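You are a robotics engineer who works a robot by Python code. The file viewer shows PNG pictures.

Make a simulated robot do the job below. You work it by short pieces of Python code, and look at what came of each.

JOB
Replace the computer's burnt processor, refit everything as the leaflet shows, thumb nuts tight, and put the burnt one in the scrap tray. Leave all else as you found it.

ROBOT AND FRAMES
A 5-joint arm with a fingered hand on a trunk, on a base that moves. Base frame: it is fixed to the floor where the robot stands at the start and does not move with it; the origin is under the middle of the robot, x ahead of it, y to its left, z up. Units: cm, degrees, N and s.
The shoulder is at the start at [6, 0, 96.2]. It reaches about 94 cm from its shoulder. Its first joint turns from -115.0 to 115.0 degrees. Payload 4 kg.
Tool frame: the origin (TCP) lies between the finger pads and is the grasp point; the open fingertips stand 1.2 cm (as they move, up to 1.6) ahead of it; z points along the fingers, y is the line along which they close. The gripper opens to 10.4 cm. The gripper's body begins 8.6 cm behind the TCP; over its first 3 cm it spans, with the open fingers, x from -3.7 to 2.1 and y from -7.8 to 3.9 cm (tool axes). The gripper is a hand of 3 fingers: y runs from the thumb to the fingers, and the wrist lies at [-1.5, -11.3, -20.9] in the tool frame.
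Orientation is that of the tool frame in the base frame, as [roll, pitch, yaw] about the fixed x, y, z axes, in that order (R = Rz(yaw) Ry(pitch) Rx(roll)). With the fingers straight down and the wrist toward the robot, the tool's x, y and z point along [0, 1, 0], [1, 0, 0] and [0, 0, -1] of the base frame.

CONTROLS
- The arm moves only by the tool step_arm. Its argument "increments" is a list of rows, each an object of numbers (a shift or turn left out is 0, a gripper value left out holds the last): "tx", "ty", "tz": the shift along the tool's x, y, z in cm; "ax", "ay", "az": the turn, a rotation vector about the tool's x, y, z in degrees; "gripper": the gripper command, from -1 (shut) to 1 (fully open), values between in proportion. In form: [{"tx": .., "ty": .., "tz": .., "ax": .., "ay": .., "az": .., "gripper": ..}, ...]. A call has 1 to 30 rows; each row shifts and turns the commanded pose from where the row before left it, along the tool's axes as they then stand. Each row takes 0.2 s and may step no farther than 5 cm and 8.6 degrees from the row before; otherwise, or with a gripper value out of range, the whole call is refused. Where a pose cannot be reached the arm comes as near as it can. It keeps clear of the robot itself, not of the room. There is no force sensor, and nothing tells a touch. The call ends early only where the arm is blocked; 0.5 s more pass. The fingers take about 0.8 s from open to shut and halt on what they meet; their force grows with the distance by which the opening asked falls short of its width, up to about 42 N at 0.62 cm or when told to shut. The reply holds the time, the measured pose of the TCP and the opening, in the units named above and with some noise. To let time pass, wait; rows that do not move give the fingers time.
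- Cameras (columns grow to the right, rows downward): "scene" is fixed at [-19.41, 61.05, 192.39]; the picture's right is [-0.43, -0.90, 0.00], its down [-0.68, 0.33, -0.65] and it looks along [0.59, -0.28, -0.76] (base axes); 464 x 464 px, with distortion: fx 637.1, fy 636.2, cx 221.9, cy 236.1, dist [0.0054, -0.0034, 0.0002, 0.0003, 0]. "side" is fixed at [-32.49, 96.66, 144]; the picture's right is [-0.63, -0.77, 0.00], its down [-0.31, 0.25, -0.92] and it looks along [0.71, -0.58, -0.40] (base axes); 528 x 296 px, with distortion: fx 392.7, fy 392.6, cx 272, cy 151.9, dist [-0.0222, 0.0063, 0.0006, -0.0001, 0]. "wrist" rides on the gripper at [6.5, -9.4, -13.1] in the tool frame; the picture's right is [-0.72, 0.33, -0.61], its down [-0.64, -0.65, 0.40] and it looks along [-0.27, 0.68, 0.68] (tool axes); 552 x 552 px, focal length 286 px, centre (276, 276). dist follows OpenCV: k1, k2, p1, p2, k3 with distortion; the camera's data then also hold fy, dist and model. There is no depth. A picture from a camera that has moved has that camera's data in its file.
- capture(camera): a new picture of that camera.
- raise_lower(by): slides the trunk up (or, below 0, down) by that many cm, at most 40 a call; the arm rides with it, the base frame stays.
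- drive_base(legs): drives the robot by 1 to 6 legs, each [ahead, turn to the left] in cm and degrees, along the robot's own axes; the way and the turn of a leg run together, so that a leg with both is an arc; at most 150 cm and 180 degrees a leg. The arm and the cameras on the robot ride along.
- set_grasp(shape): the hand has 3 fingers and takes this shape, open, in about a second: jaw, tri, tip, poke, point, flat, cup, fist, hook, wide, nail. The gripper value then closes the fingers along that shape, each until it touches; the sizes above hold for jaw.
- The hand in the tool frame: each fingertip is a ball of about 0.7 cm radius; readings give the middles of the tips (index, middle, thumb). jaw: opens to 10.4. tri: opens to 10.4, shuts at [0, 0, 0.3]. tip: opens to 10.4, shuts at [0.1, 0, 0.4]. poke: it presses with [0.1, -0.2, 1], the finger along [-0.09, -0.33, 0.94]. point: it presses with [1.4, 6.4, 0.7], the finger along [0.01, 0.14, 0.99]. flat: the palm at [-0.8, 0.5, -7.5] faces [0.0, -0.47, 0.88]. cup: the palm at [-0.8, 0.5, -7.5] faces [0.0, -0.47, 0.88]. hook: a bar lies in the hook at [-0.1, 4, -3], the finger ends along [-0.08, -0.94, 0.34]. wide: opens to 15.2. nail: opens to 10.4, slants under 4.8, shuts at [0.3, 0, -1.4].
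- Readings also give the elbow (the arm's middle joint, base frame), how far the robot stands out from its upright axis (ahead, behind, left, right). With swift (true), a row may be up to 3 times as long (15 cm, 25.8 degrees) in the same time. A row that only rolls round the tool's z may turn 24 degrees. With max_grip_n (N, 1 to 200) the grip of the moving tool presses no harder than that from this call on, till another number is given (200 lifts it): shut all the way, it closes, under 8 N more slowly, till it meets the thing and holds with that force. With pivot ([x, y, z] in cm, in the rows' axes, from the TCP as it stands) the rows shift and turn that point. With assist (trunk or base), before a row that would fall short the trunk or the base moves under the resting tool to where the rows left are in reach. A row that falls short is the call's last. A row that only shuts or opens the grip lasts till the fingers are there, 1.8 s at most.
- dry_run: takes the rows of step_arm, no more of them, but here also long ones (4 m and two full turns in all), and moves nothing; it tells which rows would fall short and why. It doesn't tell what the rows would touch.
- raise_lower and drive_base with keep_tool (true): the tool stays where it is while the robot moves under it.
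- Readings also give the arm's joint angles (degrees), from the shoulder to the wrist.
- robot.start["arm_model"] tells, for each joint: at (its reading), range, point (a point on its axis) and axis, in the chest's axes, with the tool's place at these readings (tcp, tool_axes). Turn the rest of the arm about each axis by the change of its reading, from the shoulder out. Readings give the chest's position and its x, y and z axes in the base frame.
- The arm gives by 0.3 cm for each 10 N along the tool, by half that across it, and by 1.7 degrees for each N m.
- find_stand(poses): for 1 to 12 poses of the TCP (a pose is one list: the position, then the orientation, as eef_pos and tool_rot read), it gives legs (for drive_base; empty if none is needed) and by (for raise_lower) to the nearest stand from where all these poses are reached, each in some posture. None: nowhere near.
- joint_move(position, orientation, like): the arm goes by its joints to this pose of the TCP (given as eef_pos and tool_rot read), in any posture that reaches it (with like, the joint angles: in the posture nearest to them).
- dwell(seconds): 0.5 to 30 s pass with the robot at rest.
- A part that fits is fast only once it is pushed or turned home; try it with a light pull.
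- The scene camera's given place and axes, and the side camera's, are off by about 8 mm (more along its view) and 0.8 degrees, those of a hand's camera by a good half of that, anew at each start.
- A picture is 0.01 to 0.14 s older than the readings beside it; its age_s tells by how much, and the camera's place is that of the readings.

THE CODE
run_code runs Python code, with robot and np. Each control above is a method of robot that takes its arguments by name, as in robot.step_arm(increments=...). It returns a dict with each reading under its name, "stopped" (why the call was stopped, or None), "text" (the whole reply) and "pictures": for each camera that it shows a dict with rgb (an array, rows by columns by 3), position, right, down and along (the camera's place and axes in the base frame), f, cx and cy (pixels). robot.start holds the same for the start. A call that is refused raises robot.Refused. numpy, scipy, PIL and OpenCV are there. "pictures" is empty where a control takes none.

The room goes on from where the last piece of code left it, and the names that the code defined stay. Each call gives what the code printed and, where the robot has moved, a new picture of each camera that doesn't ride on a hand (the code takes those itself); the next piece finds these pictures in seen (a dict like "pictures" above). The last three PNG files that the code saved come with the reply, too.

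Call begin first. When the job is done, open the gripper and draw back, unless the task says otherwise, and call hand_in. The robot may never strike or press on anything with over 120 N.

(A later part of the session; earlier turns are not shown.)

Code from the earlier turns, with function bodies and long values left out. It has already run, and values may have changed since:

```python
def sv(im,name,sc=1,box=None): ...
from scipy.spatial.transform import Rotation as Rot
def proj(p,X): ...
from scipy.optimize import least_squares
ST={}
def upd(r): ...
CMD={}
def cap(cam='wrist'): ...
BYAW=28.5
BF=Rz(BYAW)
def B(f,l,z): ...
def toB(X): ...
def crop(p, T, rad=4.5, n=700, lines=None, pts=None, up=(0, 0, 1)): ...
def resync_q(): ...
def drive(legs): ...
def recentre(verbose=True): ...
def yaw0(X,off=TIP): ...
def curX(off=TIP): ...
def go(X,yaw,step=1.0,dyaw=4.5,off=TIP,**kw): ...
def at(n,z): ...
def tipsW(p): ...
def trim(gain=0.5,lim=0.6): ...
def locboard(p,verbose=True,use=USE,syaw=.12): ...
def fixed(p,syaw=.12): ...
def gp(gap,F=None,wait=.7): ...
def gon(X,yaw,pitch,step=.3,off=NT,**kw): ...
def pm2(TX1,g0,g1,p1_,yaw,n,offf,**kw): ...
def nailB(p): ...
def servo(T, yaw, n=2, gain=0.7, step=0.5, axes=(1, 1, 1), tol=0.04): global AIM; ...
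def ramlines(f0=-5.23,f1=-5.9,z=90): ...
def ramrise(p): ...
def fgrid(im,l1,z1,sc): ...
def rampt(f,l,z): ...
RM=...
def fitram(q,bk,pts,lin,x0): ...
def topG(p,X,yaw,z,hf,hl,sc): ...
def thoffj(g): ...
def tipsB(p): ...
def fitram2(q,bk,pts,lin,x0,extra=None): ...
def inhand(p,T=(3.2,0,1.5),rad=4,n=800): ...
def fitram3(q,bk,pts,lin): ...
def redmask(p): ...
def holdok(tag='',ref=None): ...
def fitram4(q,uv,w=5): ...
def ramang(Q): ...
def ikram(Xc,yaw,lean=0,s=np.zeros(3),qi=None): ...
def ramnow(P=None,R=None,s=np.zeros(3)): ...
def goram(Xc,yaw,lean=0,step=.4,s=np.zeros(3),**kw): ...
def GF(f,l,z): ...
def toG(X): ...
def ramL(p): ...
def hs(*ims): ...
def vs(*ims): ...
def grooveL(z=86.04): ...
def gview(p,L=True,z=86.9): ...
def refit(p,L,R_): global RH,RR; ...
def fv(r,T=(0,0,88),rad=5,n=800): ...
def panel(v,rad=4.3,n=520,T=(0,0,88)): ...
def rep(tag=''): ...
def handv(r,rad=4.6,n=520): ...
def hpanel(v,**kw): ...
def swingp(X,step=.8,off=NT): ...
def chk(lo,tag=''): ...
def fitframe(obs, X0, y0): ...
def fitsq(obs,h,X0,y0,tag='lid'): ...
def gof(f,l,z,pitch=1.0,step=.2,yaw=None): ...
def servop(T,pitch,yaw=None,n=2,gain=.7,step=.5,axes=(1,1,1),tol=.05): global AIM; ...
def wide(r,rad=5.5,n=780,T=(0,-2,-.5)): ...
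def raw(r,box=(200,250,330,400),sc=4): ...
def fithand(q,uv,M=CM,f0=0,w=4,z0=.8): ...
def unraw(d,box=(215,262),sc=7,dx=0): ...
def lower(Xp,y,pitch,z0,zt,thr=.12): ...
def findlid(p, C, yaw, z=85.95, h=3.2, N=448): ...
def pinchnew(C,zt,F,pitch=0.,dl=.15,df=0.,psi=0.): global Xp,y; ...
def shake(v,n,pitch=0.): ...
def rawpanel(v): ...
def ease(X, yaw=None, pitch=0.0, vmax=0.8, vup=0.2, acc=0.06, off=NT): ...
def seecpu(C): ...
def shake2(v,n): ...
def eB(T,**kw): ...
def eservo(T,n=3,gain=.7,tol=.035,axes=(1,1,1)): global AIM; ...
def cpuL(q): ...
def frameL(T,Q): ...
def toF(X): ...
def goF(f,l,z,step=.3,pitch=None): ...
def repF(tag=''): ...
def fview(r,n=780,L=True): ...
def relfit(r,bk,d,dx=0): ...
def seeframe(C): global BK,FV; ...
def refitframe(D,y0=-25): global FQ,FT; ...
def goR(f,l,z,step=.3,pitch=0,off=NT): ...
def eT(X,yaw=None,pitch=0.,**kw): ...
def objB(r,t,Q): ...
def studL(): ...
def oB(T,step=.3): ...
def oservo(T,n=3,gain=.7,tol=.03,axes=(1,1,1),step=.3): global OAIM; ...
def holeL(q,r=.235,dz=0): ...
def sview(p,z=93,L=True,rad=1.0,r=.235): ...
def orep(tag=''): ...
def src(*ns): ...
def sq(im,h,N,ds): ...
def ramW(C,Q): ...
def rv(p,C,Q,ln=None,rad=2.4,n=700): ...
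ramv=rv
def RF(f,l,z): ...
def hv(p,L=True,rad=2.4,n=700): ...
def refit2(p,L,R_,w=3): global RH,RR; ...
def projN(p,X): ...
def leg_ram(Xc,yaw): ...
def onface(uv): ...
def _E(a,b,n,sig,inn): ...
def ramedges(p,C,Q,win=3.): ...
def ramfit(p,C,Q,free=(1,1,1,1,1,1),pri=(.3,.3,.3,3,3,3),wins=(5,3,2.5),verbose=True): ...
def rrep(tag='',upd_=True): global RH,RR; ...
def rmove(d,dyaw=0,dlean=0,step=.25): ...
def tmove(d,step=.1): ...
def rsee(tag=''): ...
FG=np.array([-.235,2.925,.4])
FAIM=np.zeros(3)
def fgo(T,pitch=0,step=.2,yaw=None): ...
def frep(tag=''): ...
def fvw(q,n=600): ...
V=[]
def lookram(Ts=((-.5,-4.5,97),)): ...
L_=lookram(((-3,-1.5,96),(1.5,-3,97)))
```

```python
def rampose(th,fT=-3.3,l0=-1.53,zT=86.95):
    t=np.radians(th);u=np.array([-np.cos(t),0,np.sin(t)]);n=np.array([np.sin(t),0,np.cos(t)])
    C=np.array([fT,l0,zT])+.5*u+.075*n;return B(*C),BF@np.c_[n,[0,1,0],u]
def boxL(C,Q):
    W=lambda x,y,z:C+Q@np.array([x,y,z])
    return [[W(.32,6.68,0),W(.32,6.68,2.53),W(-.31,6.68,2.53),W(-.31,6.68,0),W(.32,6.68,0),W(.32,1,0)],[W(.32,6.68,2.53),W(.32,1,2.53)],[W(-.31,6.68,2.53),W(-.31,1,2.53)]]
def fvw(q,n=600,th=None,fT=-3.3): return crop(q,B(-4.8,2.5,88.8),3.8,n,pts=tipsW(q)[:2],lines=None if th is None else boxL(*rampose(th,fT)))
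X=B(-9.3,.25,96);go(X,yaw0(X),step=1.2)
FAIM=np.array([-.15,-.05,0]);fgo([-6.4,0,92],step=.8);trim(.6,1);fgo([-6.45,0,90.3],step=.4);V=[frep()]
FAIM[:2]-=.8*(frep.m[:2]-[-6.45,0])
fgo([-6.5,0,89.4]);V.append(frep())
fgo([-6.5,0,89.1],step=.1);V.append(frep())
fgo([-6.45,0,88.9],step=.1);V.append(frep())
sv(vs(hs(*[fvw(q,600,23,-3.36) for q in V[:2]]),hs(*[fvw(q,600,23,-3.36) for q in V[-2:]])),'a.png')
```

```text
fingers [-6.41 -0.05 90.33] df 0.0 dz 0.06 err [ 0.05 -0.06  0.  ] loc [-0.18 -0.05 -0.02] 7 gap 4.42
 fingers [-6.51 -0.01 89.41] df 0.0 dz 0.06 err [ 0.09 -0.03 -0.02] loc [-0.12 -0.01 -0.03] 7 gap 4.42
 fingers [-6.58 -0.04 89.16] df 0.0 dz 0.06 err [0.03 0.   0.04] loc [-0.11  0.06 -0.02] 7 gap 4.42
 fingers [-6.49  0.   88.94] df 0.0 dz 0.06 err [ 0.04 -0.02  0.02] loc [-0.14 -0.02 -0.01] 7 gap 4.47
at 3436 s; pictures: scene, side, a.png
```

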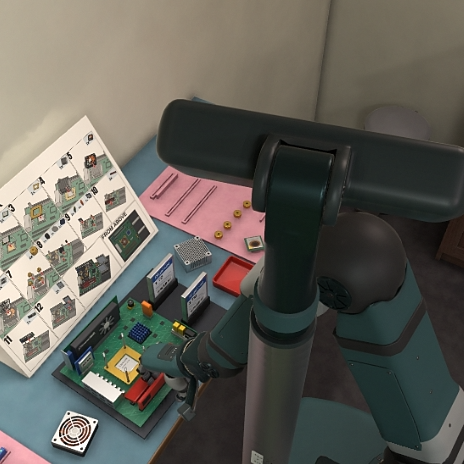

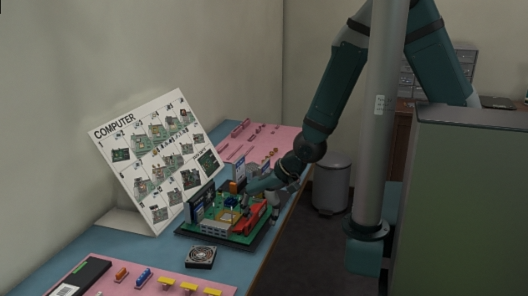

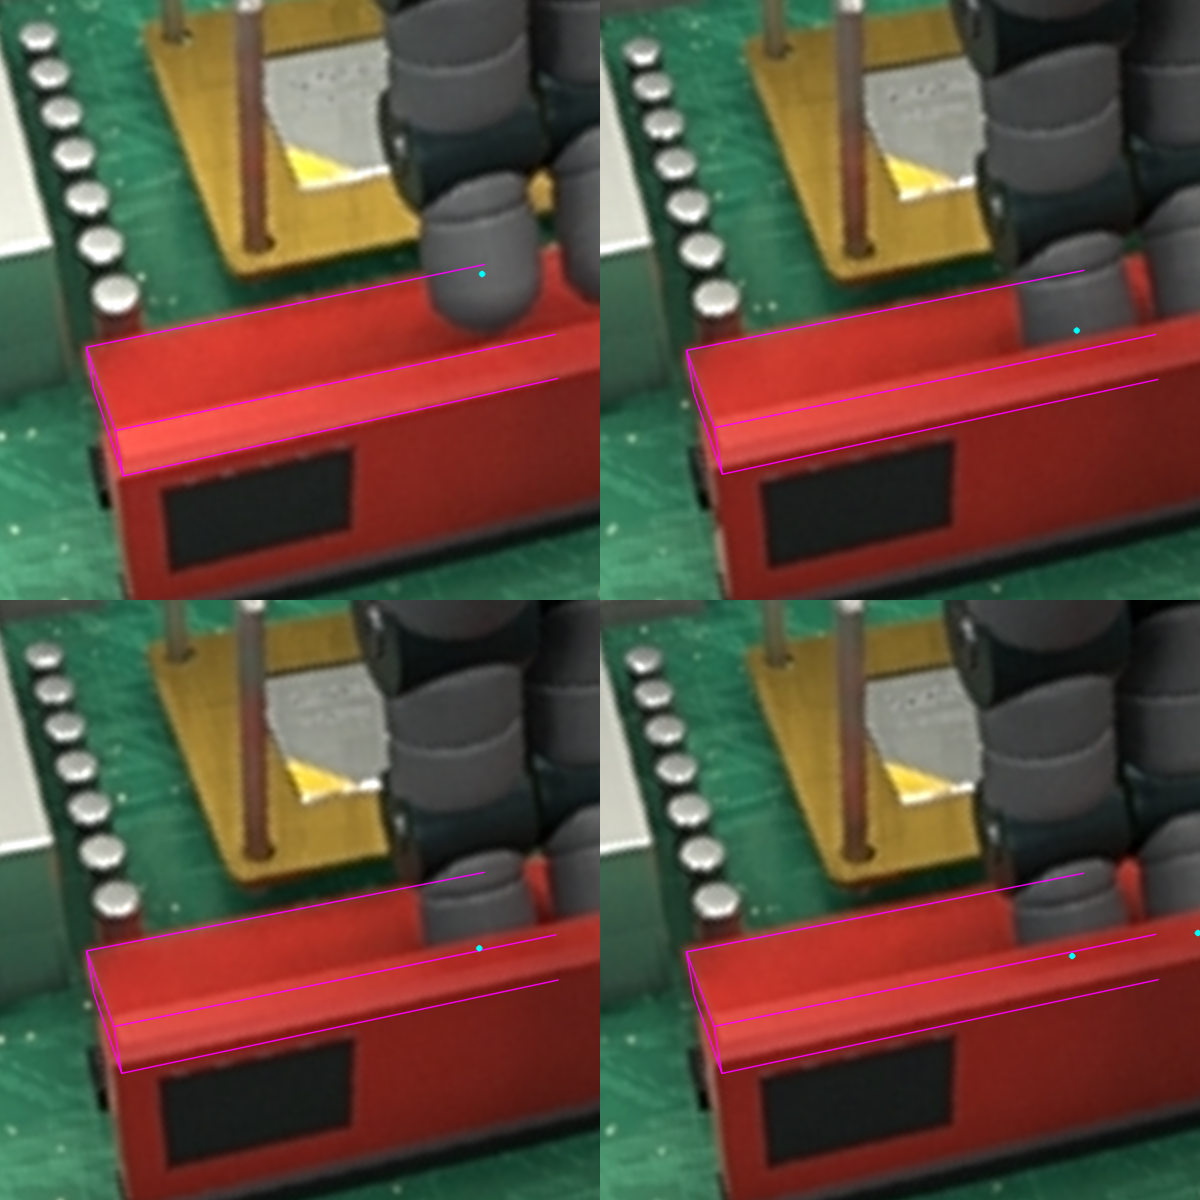

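```python
V=[]
for T in [(-6.42,0,88.7),(-6.3,0,88.65),(-6.15,0,88.7)]:
    fgo(T,step=.08);V.append(frep(T))
    if abs(frep.e[0])>.15 or frep.e[2]>.2:break
def fvw2(q,n=600,th=None,fT=-3.3): return crop(q,B(-4.5,0,88.8),6.5,n,pts=tipsW(q)[:2],lines=None if th is None else boxL(*rampose(th,fT)))
sv(vs(hs(*[fvw(q,480,23,-3.36) for q in V]),hs(*[fvw2(q,480,23,-3.36) for q in V])),'a.png')
```

```text
(-6.42, 0, 88.7) fingers [-6.55  0.04 88.83] df -0.05 dz 0.05 err [0.03 0.07 0.1 ] loc [-0.08  0.07 -0.01] 7 gap 4.37
(-6.3, 0, 88.65) fingers [-6.63 -0.03 88.89] df -0.16 dz 0.23 err [-0.05 -0.05  0.16] loc [-0.03 -0.03  0.03] 7 gap 4.47
(-6.15, 0, 88.7) fingers [-6.63 -0.06 88.79] df 0.01 dz -0.12 err [-0.21 -0.09  0.16] loc [-0.06 -0.08  0.03] 7 gap 4.3
at 3438 s; pictures: scene, side, a.png
```

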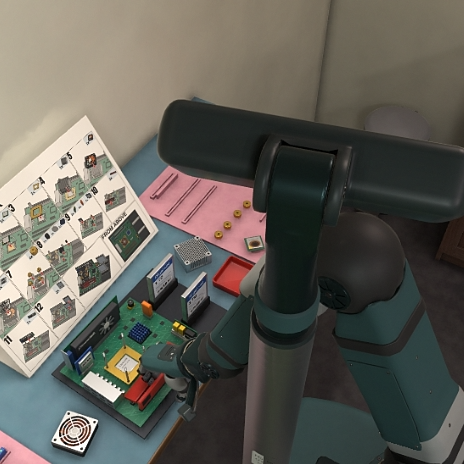

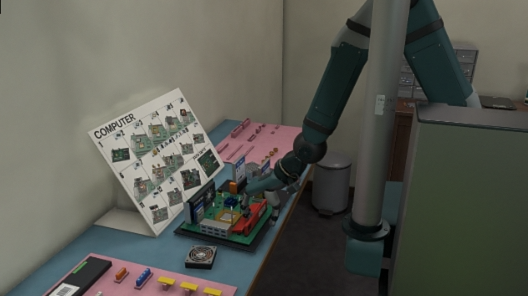

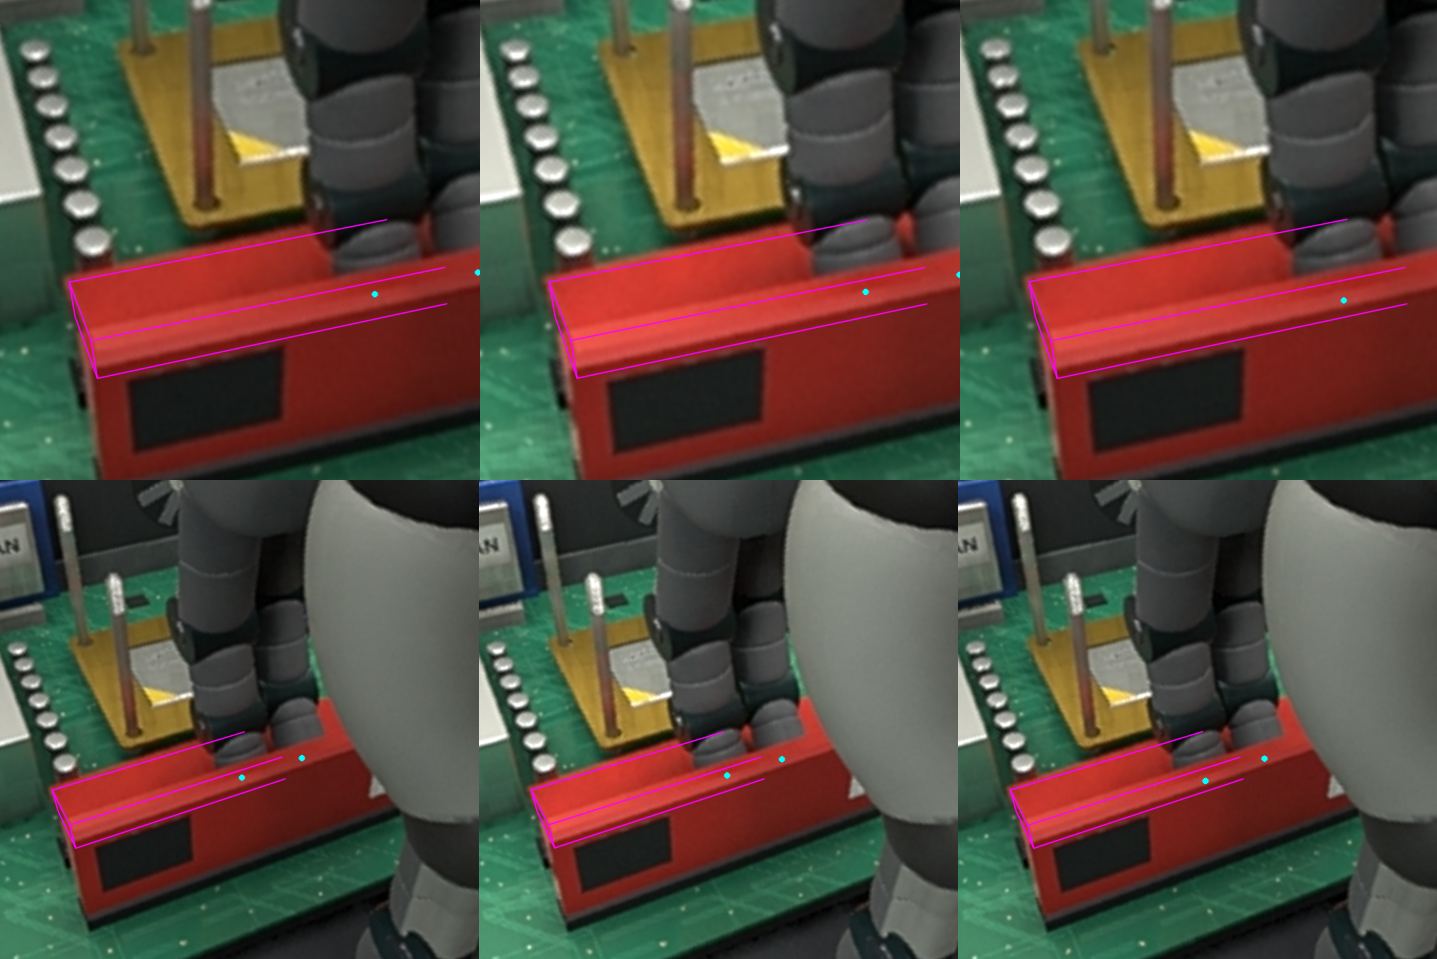

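```python
def arc(a,r,T=(-3.15,87.15)): return (T[0]-r*np.cos(np.radians(a)),0,T[1]+r*np.sin(np.radians(a)))
V=[]
for a,r in [(31,3.45),(37,3.45),(43,3.45)]:
    fgo(arc(a,r),step=.08);V.append(frep(np.round(arc(a,r),2)))
    if np.linalg.norm(frep.e)>.45:break
sv(vs(hs(*[fvw(q,480,th,-3.25) for q,th in zip(V,(25,30,37))]),hs(*[fvw2(q,480) for q in V])),'a.png')
```

```text
[-6.11  0.   88.93] fingers [-6.36 -0.01 89.  ] df -0.11 dz -0.04 err [-0.16 -0.03  0.07] loc [-0.07 -0.01  0.01] 7 gap 4.45
[-5.91  0.   89.23] fingers [-6.18  0.08 89.36] df -0.11 dz -0.04 err [-0.14  0.04  0.15] loc [-0.03 -0.04  0.04] 7 gap 4.44
[-5.67  0.   89.5 ] fingers [-5.92  0.07 89.65] df -0.01 dz 0.03 err [-0.15 -0.01  0.17] loc [-0.11 -0.05  0.01] 7 gap 4.5
at 3442 s; pictures: scene, side, a.png
```

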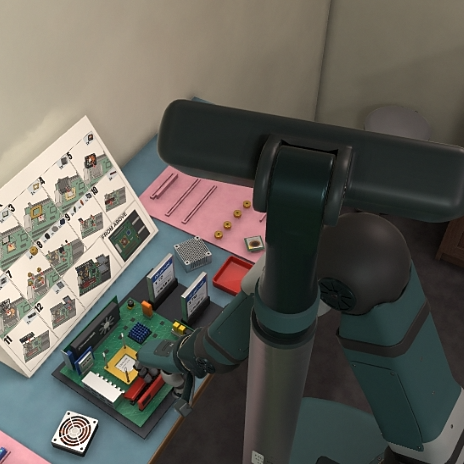

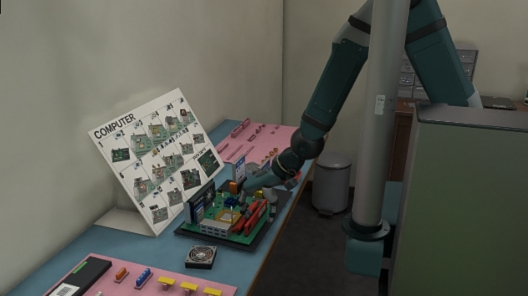

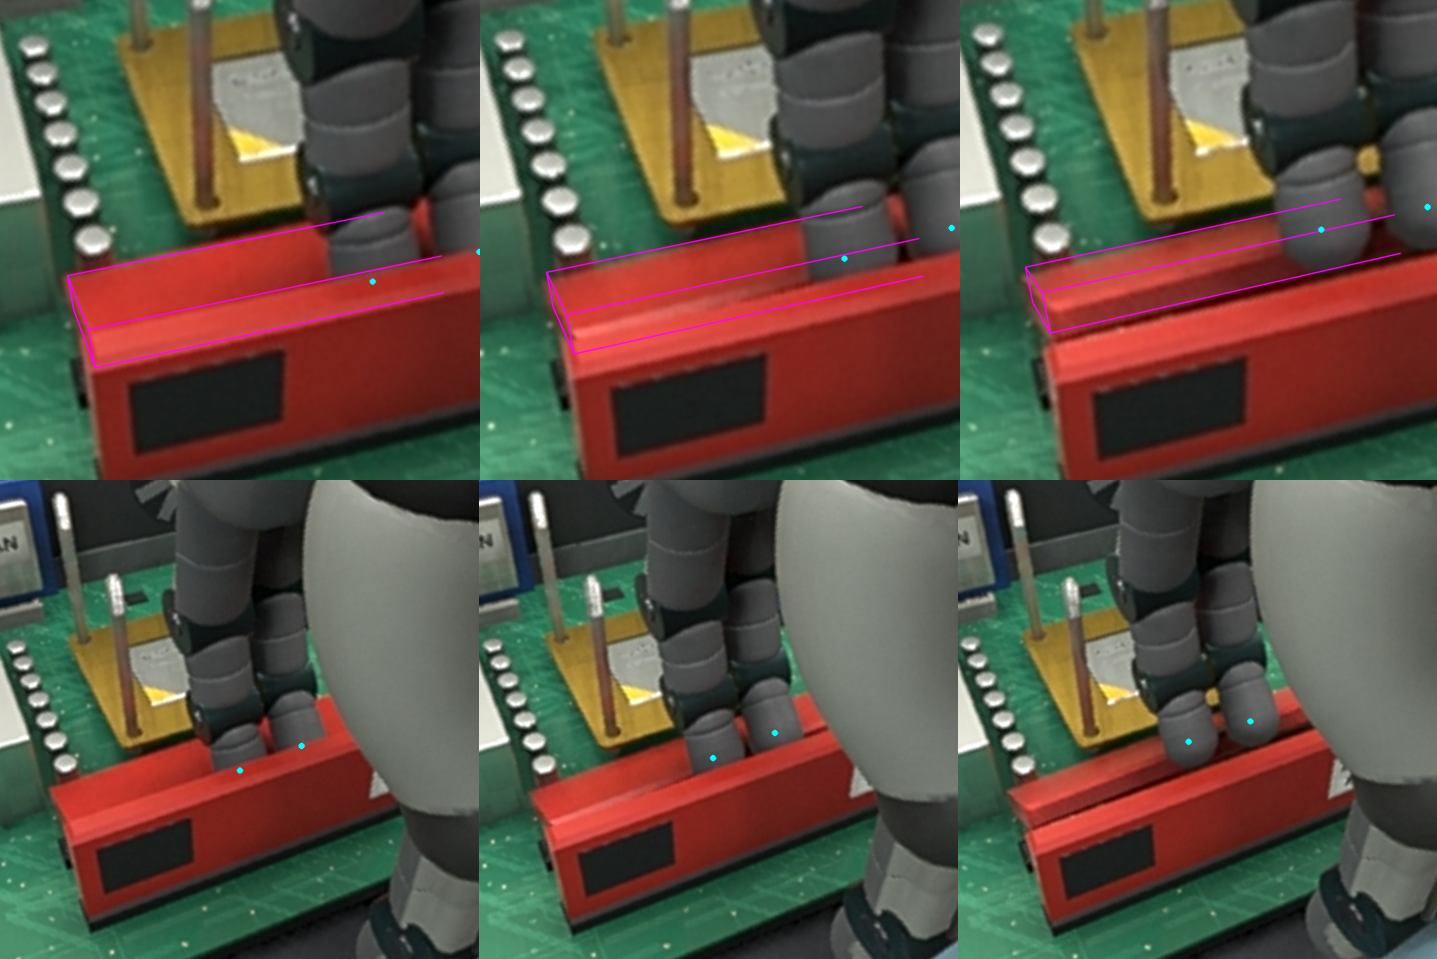

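```python
V=[]
for a,r in [(50,3.45),(57,3.45),(64,3.45)]:
    T=arc(a,r,(-3.17,87.1));fgo(T,step=.08);V.append(frep(np.round(T,2)))
    if np.linalg.norm(frep.e)>.4:break
sv(vs(hs(*[fvw(q,480,th,-3.3) for q,th in zip(V,(44,52,60))]),hs(*[fvw2(q,480) for q in V])),'a.png')
```

```text
[-5.39  0.   89.74] fingers [-5.74  0.12 89.96] df -0.01 dz 0.03 err [-0.19  0.05  0.28] loc [-0.05 -0.03  0.05] 7 gap 4.42
[-5.05  0.   89.99] fingers [-5.36  0.1  90.15] df -0.09 dz 0.03 err [-0.17  0.04  0.16] loc [-0.12 -0.07 -0.  ] 7 gap 4.33
[-4.68  0.   90.2 ] fingers [-4.92  0.1  90.47] df 0.13 dz -0.0 err [-0.17  0.1   0.31] loc [-0.08 -0.02  0.03] 6 gap 4.53
at 3446 s; pictures: scene, side, a.png
```

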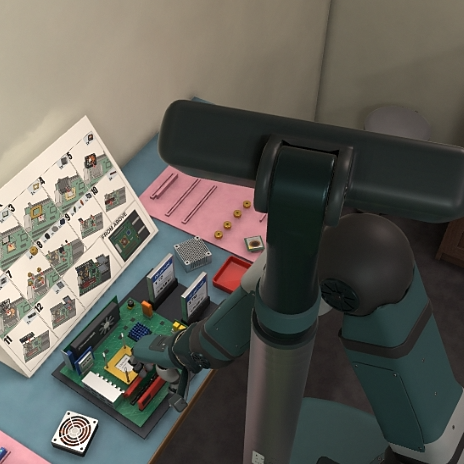

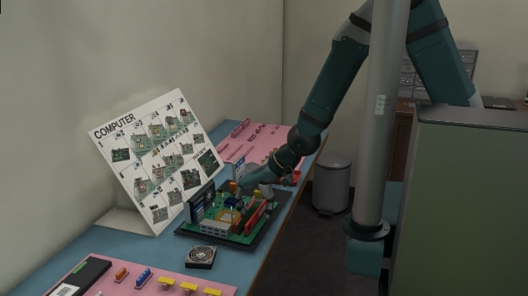

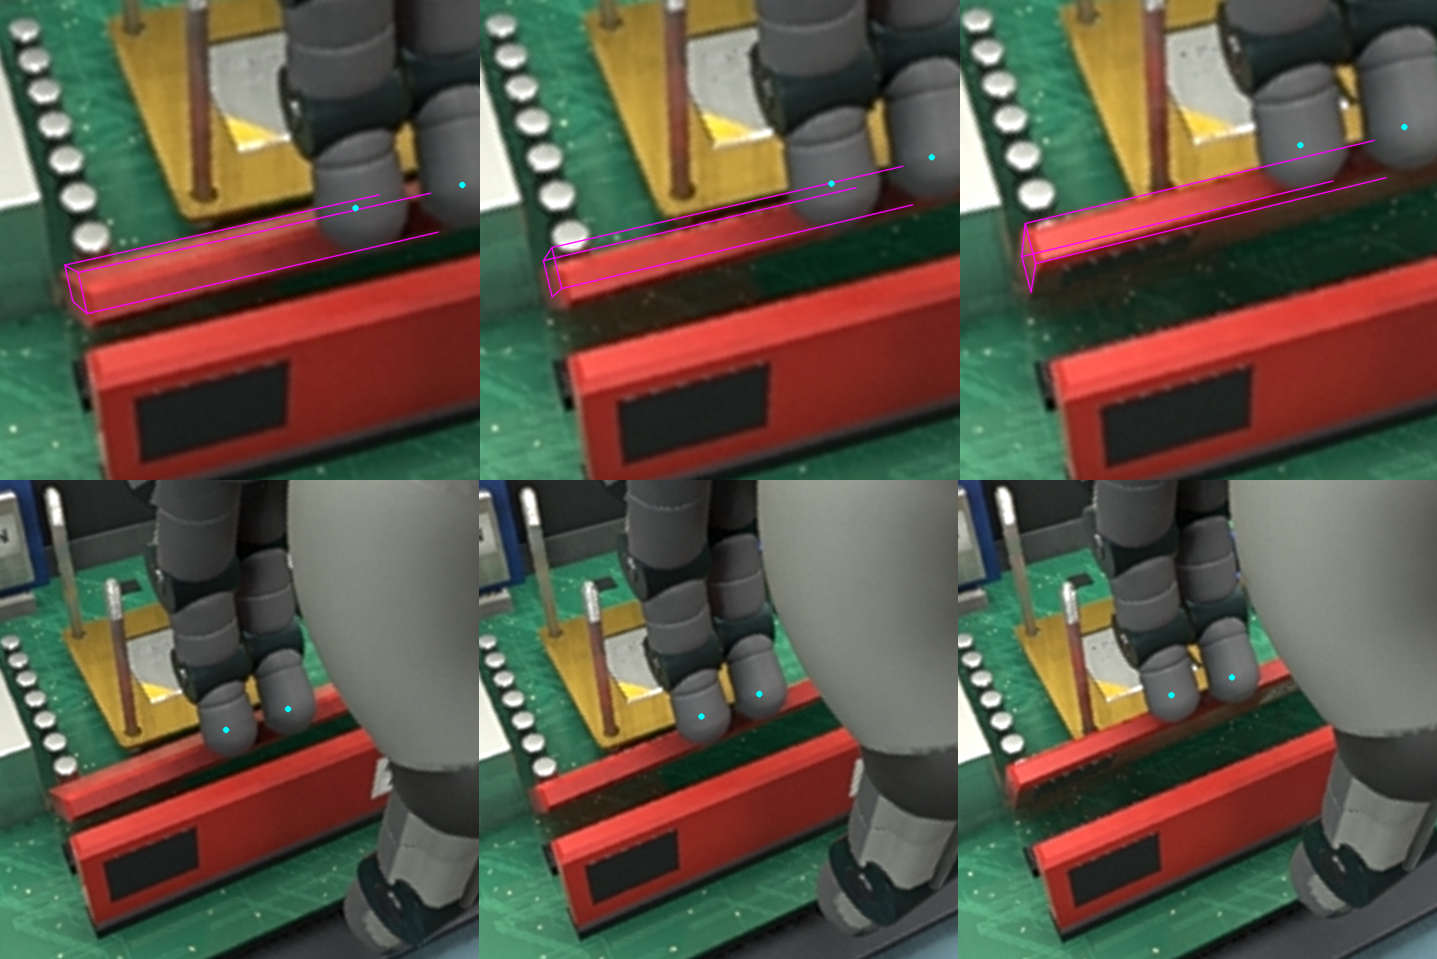

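```python
V=[]
for a,r in [(71,3.53),(78,3.55),(85,3.55)]:
    T=arc(a,r,(-3.17,87.1));fgo(T,step=.08);V.append(frep(np.round(T,2)))
    if np.linalg.norm(frep.e)>.42:break
sv(vs(hs(*[fvw(q,480,th,-3.4) for q,th in zip(V,(68,77,86))]),hs(*[fvw2(q,480) for q in V])),'a.png')
```

```text
[-4.32  0.   90.44] fingers [-4.21  0.15 90.89] df 0.13 dz 0.0 err [0.02 0.1  0.41] loc [-0.23 -0.07 -0.04] 5 gap 4.41
at 3449 s; pictures: scene, side, a.png
```

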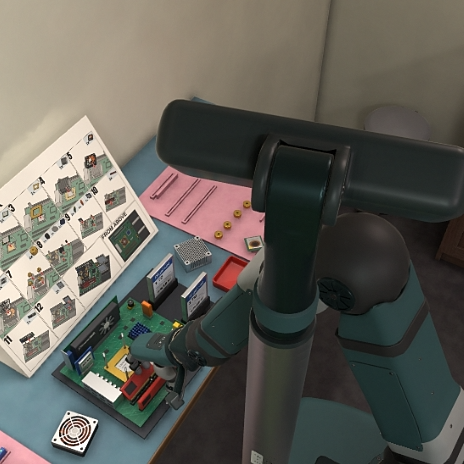

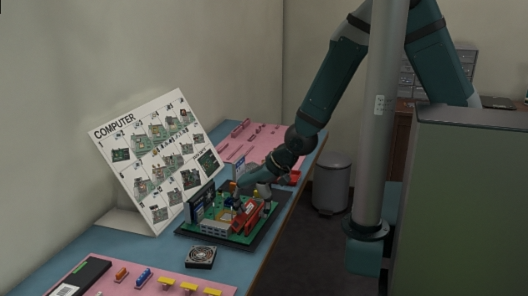

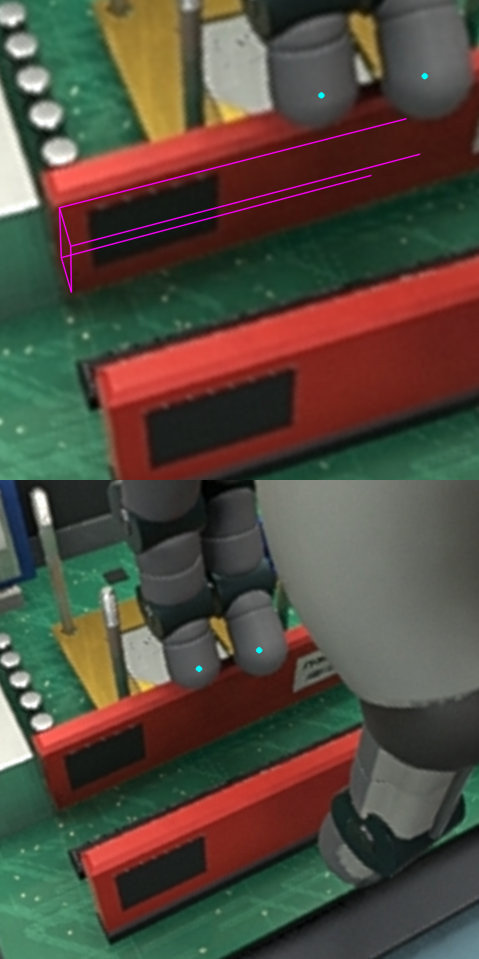

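```python
q=V[-1];C,Q=ramfit(q,*rampose(85,-3.45),pri=(.5,.5,.5,10,5,5),wins=(8,5,3,2.5));print(toB(C),ramang(Q)-[0,0,BYAW])
for l in(6.35,0,-6.35):print(l,'tongue',toB(C+Q@[0,l,-.5]),'top',toB(C+Q@[0,l,2.5]))
sv(ramv(q,C,Q,ramW(C,Q),rad=3),'a.png')
```

```text
n 41 rms 0.59 dv [ 0.2   0.04 -0.34  9.37  0.73  3.26] [0.6, -0.0, 0.3, 0.2, nan, nan, -0.3, -1.0, nan, nan, nan, -0.1]
[-3.19 -1.49 87.13] [4.38 0.45 3.31]
6.35 tongue [-3.59  4.86 86.68] top [-3.36  4.85 89.67]
0 tongue [-3.22 -1.48 86.63] top [-2.99 -1.49 89.62]
-6.35 tongue [-2.86 -7.82 86.58] top [-2.63 -7.83 89.57]
at 3449 s; pictures: a.png
```

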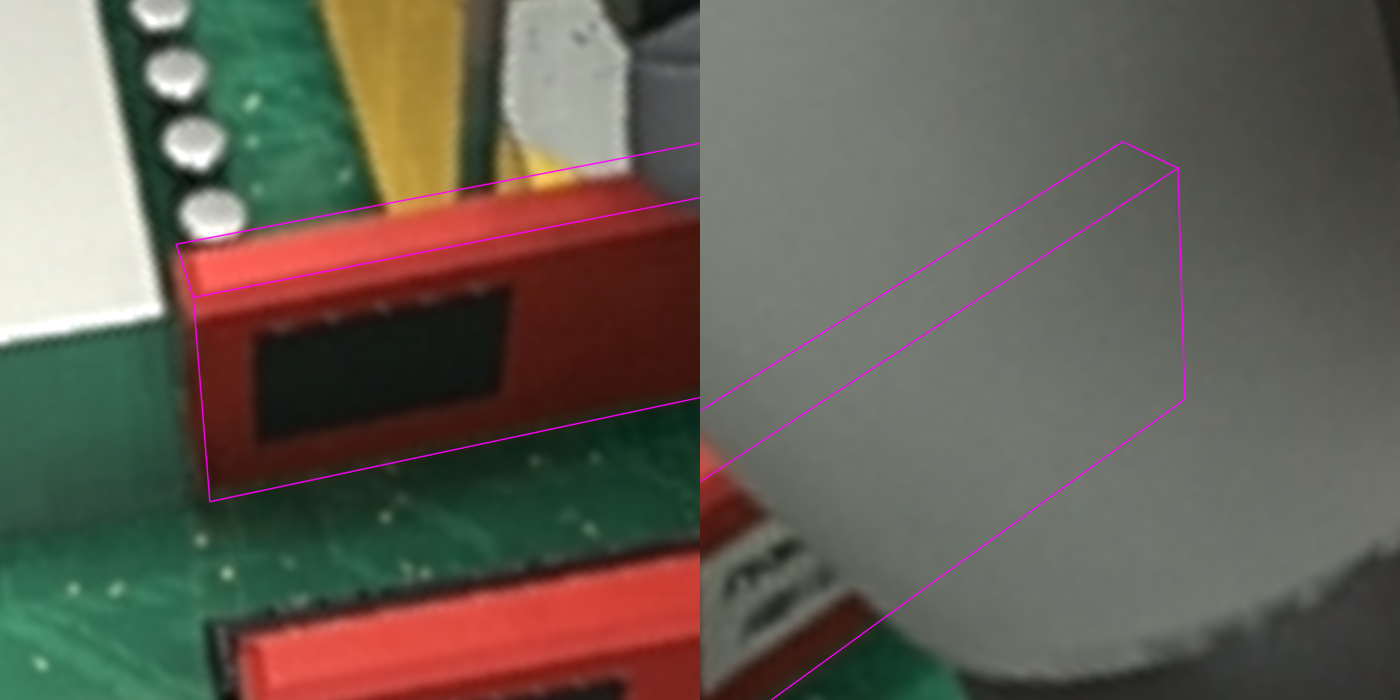

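```python
def fitW(obs,C,Q,extra=None):
    def pose(v): return C+Q@v[:3],Q@Rot.from_euler('yxz',v[3:],degrees=True).as_matrix()
    def res(v):
        c,q_=pose(v);r=[proj(o[0],c+q_@RM[k])-np.array(o[1:]) for k,o in obs]
        if extra:r.append(np.array(extra(c,q_)))
        return np.concatenate(r)
    o=least_squares(res,np.zeros(6));c,q_=pose(o.x);print('res',np.round(o.fun,1));print('C',toB(c),ramang(q_)-[0,0,BYAW])
    for l in(6.35,0,-6.35):print(l,'tongue',toB(c+q_@[0,l,-.5]),'top',toB(c+q_@[0,l,2.5]))
    return c,q_
obs=[(k,gview.L(*v)) for k,v in dict(ft=(174,257),nt=(186,318),nb=(198,497),TL=(254,333),TR=(512,285),BR=(500,394),BL=(258,445)).items()]
C,Q=fitW(obs,C,Q,lambda c,q_:[.5*ramang(q_)[1]])
sv(crop(q,B(-3.6,0,88.8),7,1000,lines=ramW(C,Q),pts=tipsW(q)),'a.png')
```

```text
res [-0.2 -0.1  0.3  0.5  0.5  0.2 -0.2 -0.4  0.3 -0.1 -0.2  0.3 -0.4 -0.4  0. ]
C [-3.37 -1.43 87.39] [-3.29  0.06  2.09]
6.35 tongue [-3.57  4.92 86.89] top [-3.74  4.91 89.89]
0 tongue [-3.34 -1.43 86.89] top [-3.51 -1.44 89.88]
-6.35 tongue [-3.11 -7.77 86.88] top [-3.28 -7.78 89.88]
at 3449 s; pictures: a.png
```

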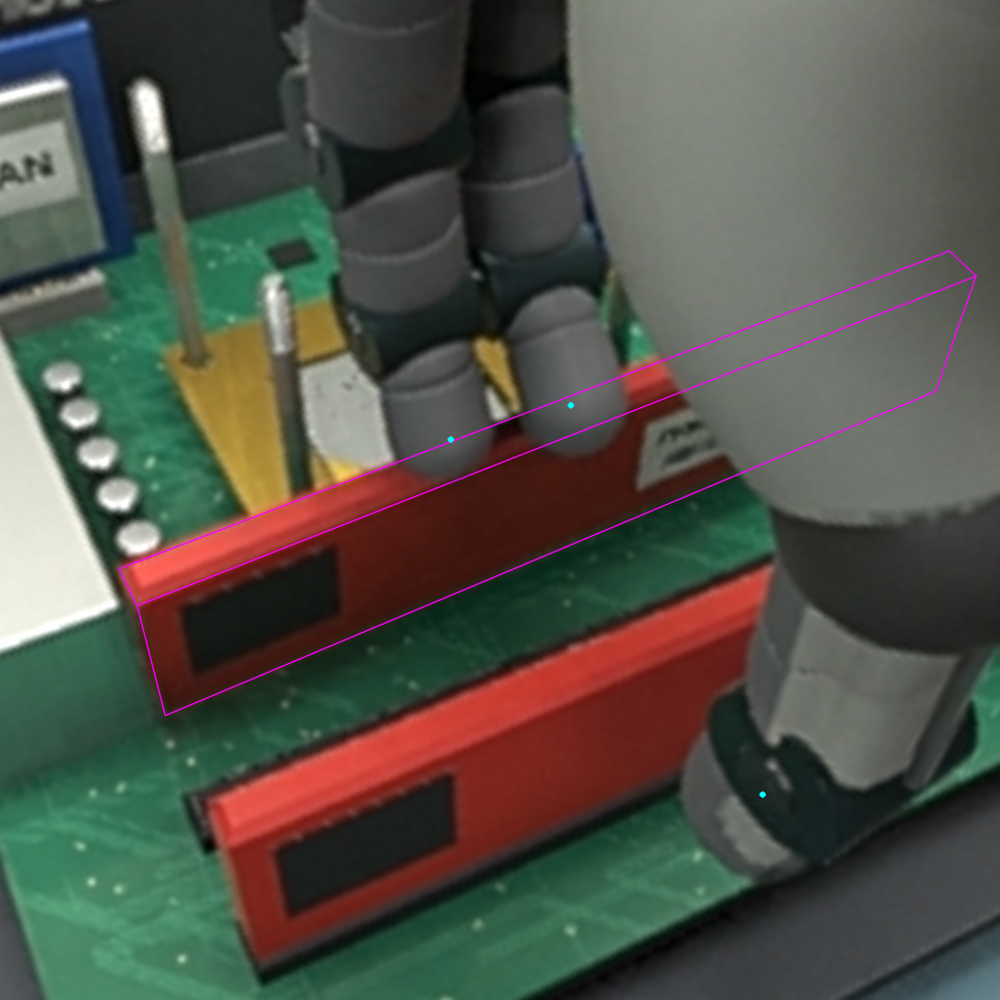

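```python
RL=(C,Q);V=[]
for T in [(-4.05,0,90.5),(-3.8,0,90.5)]:
    fgo(T,step=.08);V.append(frep(T))
    if np.linalg.norm(frep.e)>.5:break
sv(hs(*[crop(q,B(-3.6,2.3,89),3.8,700,lines=ramW(*RL),pts=tipsW(q)) for q in V]),'a.png')
```

```text
(-4.05, 0, 90.5) fingers [-4.05  0.04 90.56] df 0.08 dz 0.05 err [0.03 0.08 0.08] loc [-0.14  0.02  0.02] 5 gap 4.5
(-3.8, 0, 90.5) fingers [-3.82 -0.05 90.47] df 0.08 dz 0.05 err [ 0.05  0.01 -0.03] loc [-0.09  0.04 -0.  ] 5 gap 4.5
at 3451 s; pictures: scene, side, a.png
```

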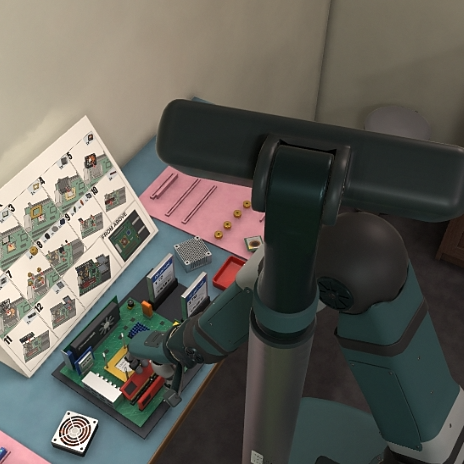

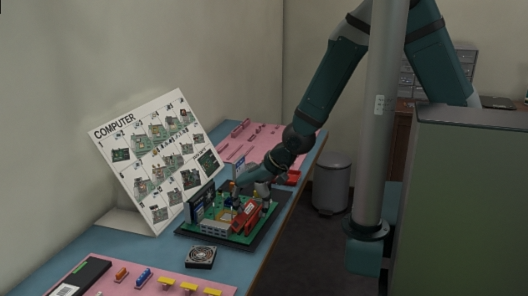

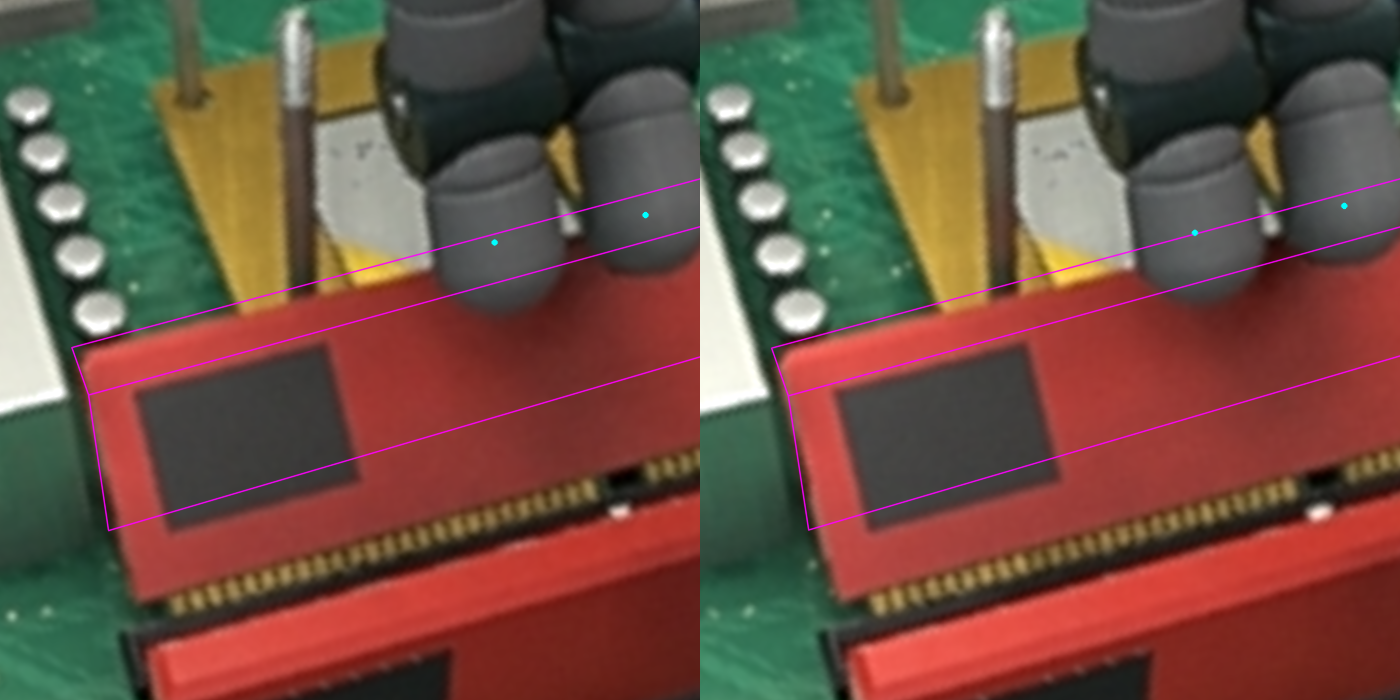

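```python
L_=lookram(((-4,-4,96),(1.5,-3,97)))
ims=[];BKS=[]
for q in L_:
    row=[]
    for l in(3.6,-6.2):
        row.append(crop(q,B(-4,l,88),2.8,650));BKS.append(crop.back)
    ims.append(hs(*row))
sv(vs(*ims),'a.png')
```

```text
at 3457 s; pictures: scene, side, a.png
```

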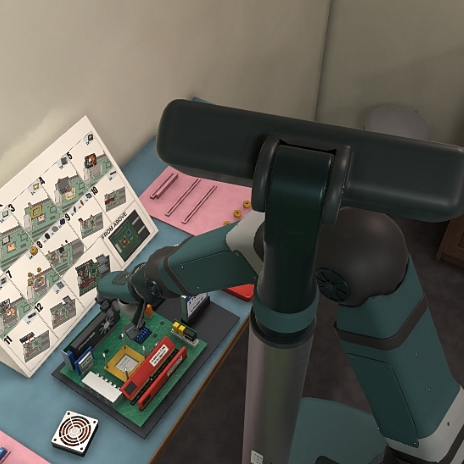

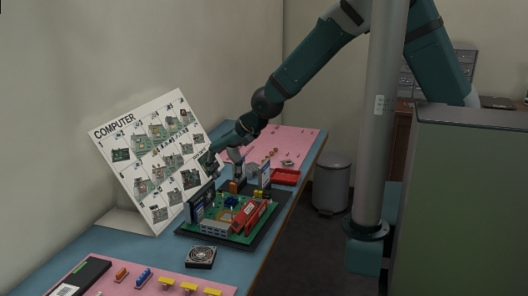

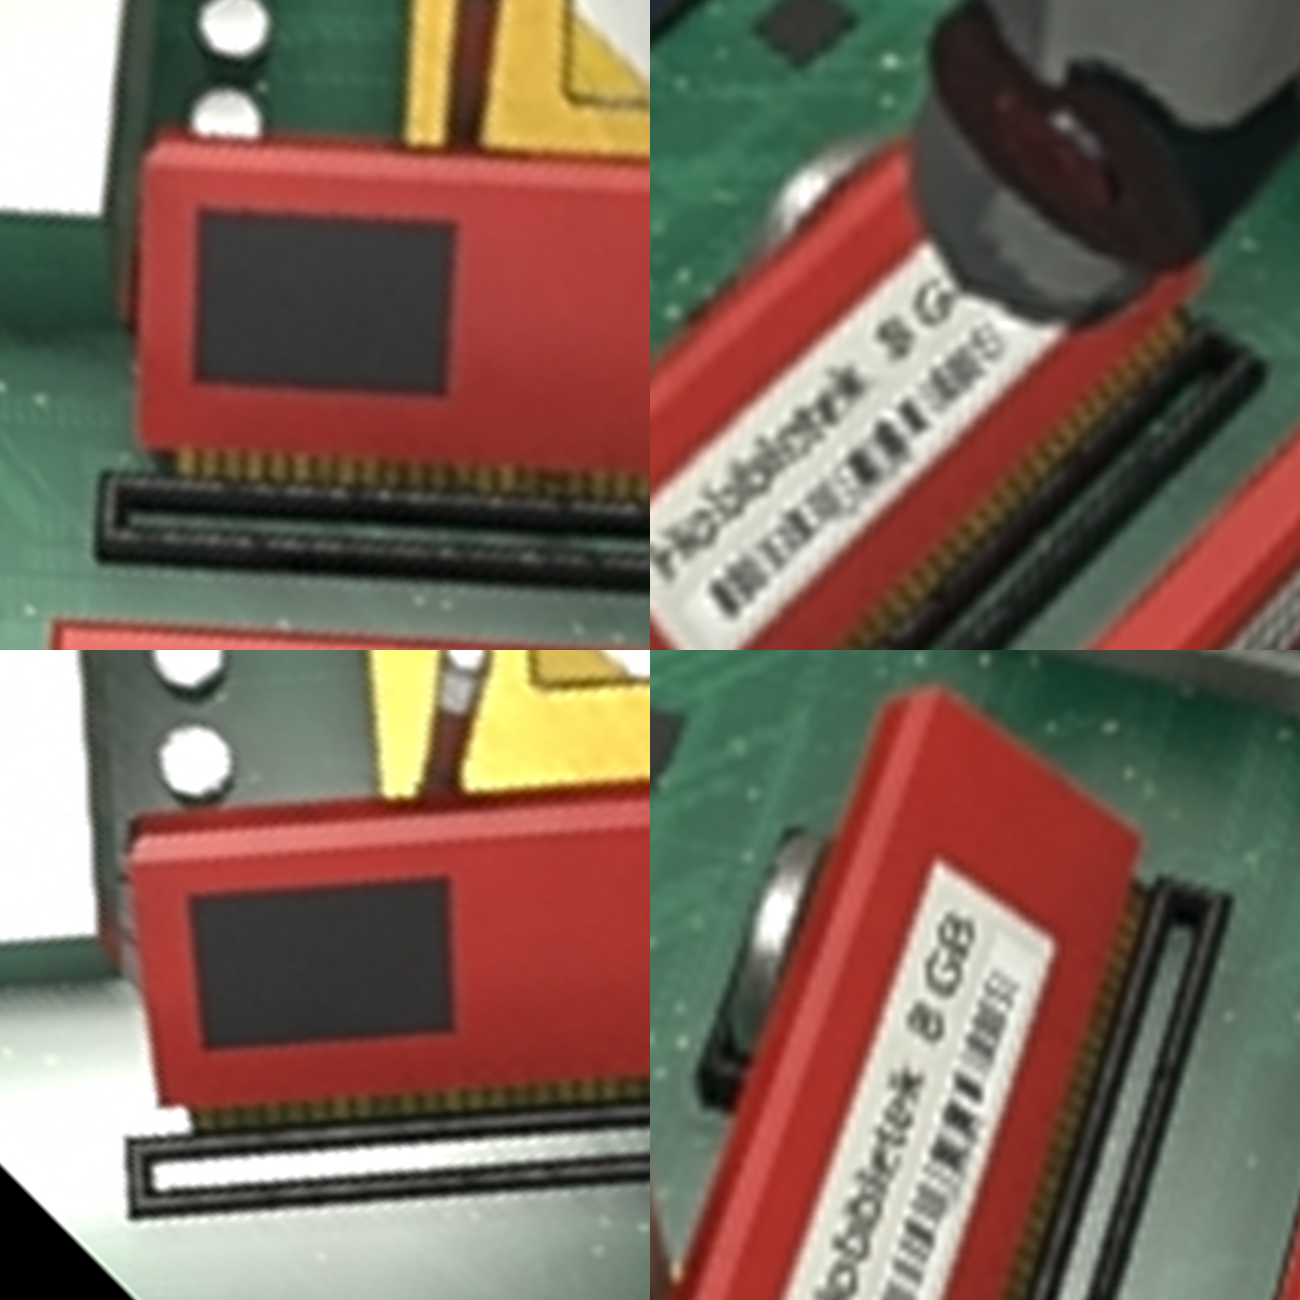

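```python
D=[dict(TL=(197,209),TR=(456,225),BR=(446,397),BL=(195,384),nb=(138,443)),{},dict(TL=(189,245),TR=(451,228),BR=(455,380),BL=(204,401),nb=(161,456)),dict(WT=(285,208),WB=(404,291),rnb=(493,187),rnt=(290,35))]
obs=[(k,BKS[i](*v)) for i,d in enumerate(D) for k,v in d.items()]
C,Q=fitW(obs,*rampose(130,-5.1));RL=(C,Q)
for nm,s in dict(far_top=[.32,0,2.53],near_top=[-.31,0,2.53],near_bot=[-.31,0,0],far_bot=[.32,0,0]).items():print(nm,toB(C+Q@s))
```

```text
res [-0.   0.3  0.4  0.   0.4  0.1 -0.   0.   0.1  0.4 -0.4 -0.   0.  -0.4  0.3 -0.1  0.3 -0.4 -0.8 -0.2  0.1  0.4 -0.3  1.1  0.6 -1.  -0.5 -0.2]
C [-4.74 -1.52 87.22] [47.74 -0.53  0.26]
6.35 tongue [-5.14  4.82 86.82] top [-2.92  4.85 88.84]
0 tongue [-5.11 -1.52 86.88] top [-2.89 -1.5  88.9 ]
-6.35 tongue [-5.09 -7.87 86.94] top [-2.87 -7.85 88.96]
far_top [-2.66 -1.5  88.68]
near_top [-3.08 -1.49 89.15]
near_bot [-4.95 -1.52 87.45]
far_bot [-4.53 -1.52 86.98]
at 3457 s; pictures: none, as the robot has not moved
```

```python
PG=[4.4]
def place(th,fi,l=.35,n=4,**kw):
    th=np.array(th,float);fi=np.array(fi,float);d=np.linalg.norm(fi-th);g=(d-1.37)/1.06;pit=np.degrees(np.arctan2(fi[1]-th[1],fi[0]-th[0]));m=(th+fi)/2
    pm2(B(*(np.array([m[0],l,m[1]])+FAIM)),PG[0],g,pit,BYAW,n,lambda g:np.array([0,-.08,.35]),**kw);PG[0]=g
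def prep(tag=''):
    p=cap();x,n=locboard(p,False);q=fixed(p);t=[toB(v) for v in tipsW(q)];prep.f=(t[0]+t[1])/2;prep.t=t[2];prep.e=(p['tool'][0]-CMD['p'])@BF
    print(tag,'fingers',prep.f,'thumb',prep.t,'err',prep.e,'loc',x[:3]@BF,n,'gap',ST['finger_gap']);return q
print(FAIM)
gp(2.4,10);PG[0]=2.4
X=B(-3.8,.35,96);go(X,yaw0(X),step=1.2);print(yaw0(X));trim(.6,1)
FAIM=np.array([-.1,0,0])
place((-5.65,93.4),(-1.8,92.5),n=6);place((-5.65,91),(-1.8,90.1),n=5);V=[prep()]
FAIM[:2]-=.8*np.array([prep.f[0]+1.8,prep.t[1]-.35])
place((-5.65,89.7),(-1.8,88.8),n=5);V.append(prep())
place((-5.65,89.3),(-1.8,88.4),n=3);V.append(prep())
def pvw(q,n=500,L=None): return crop(q,B(-3.8,1.8,88.8),4,n,pts=tipsW(q),lines=L)
sv(hs(*[pvw(q,500,ramW(*RL)) for q in V]),'a.png')
```

```text
[-0.18 -0.01  0.  ]
29.043030173761796
 fingers [-1.73  0.2  90.03] thumb [-5.49  0.4  91.09] err [0.06 0.17 0.  ] loc [-0.13  0.07 -0.04] 6 gap 2.47
 fingers [-1.8   0.11 88.71] thumb [-5.56  0.31 89.76] err [ 0.06  0.08 -0.04] loc [-0.11  0.03 -0.06] 6 gap 2.47
 fingers [-1.79  0.03 88.35] thumb [-5.54  0.23 89.41] err [ 0.08 -0.01  0.02] loc [-0.11  0.02 -0.04] 6 gap 2.48
at 3466 s; pictures: scene, side, a.png
```

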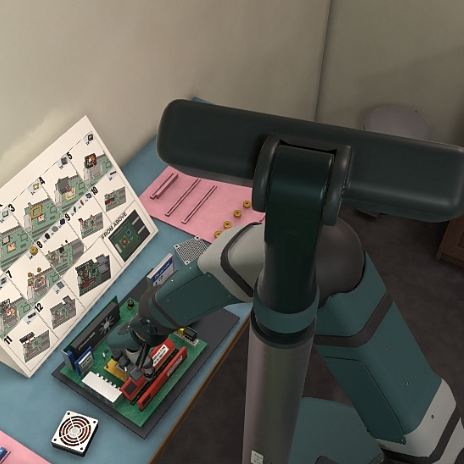

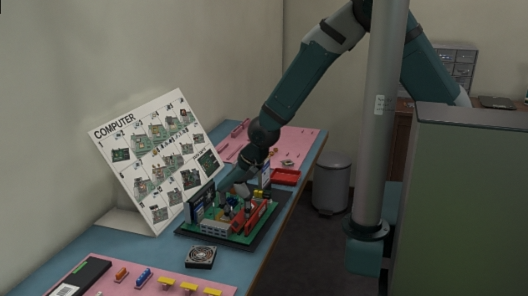

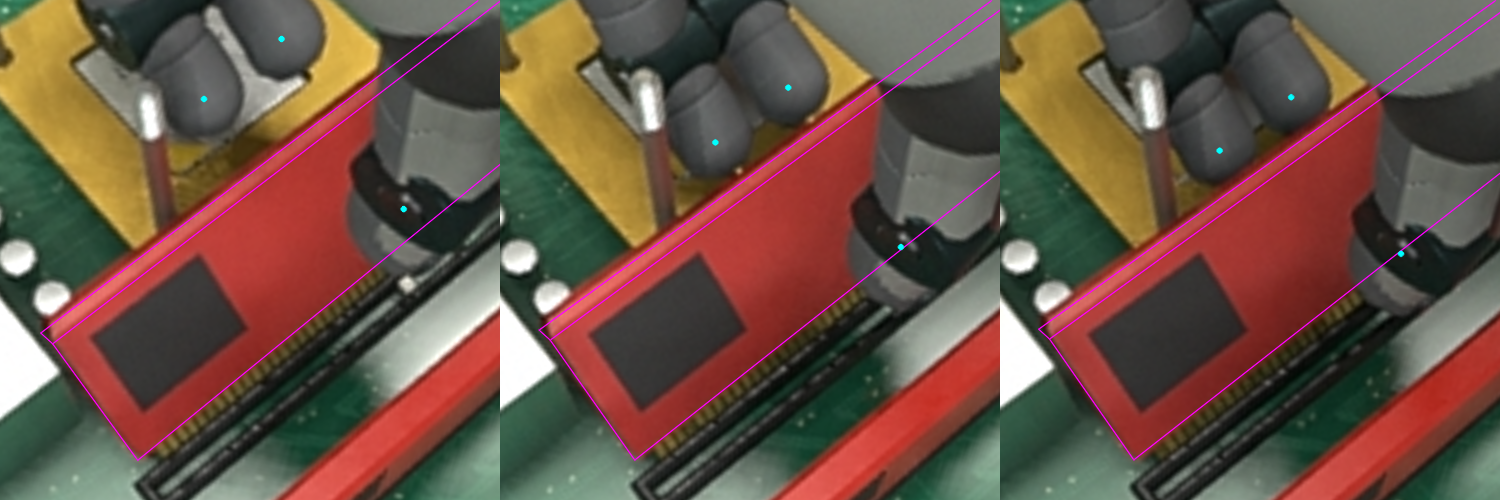

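```python
V=[]
place((-5.7,89.3),(-2.5,88.55),n=2,max_grip_n=6);upd(robot.dwell(seconds=.5));V.append(prep())
place((-5.72,89.4),(-3.0,88.85),n=1);upd(robot.dwell(seconds=.5));V.append(prep())
sv(hs(*[pvw(q,700,ramW(*RL)) for q in V]),'a.png')
```

```text
fingers [-2.42  0.07 88.44] thumb [-5.77  0.3  89.24] err [ 0.08  0.01 -0.07] loc [-0.1  -0.04 -0.  ] 6 gap 1.77
 fingers [-2.87 -0.05 88.66] thumb [-5.6   0.23 89.34] err [ 0.03 -0.14 -0.03] loc [-0.17 -0.08  0.08] 6 gap 1.25
at 3468 s; pictures: scene, side, a.png
```

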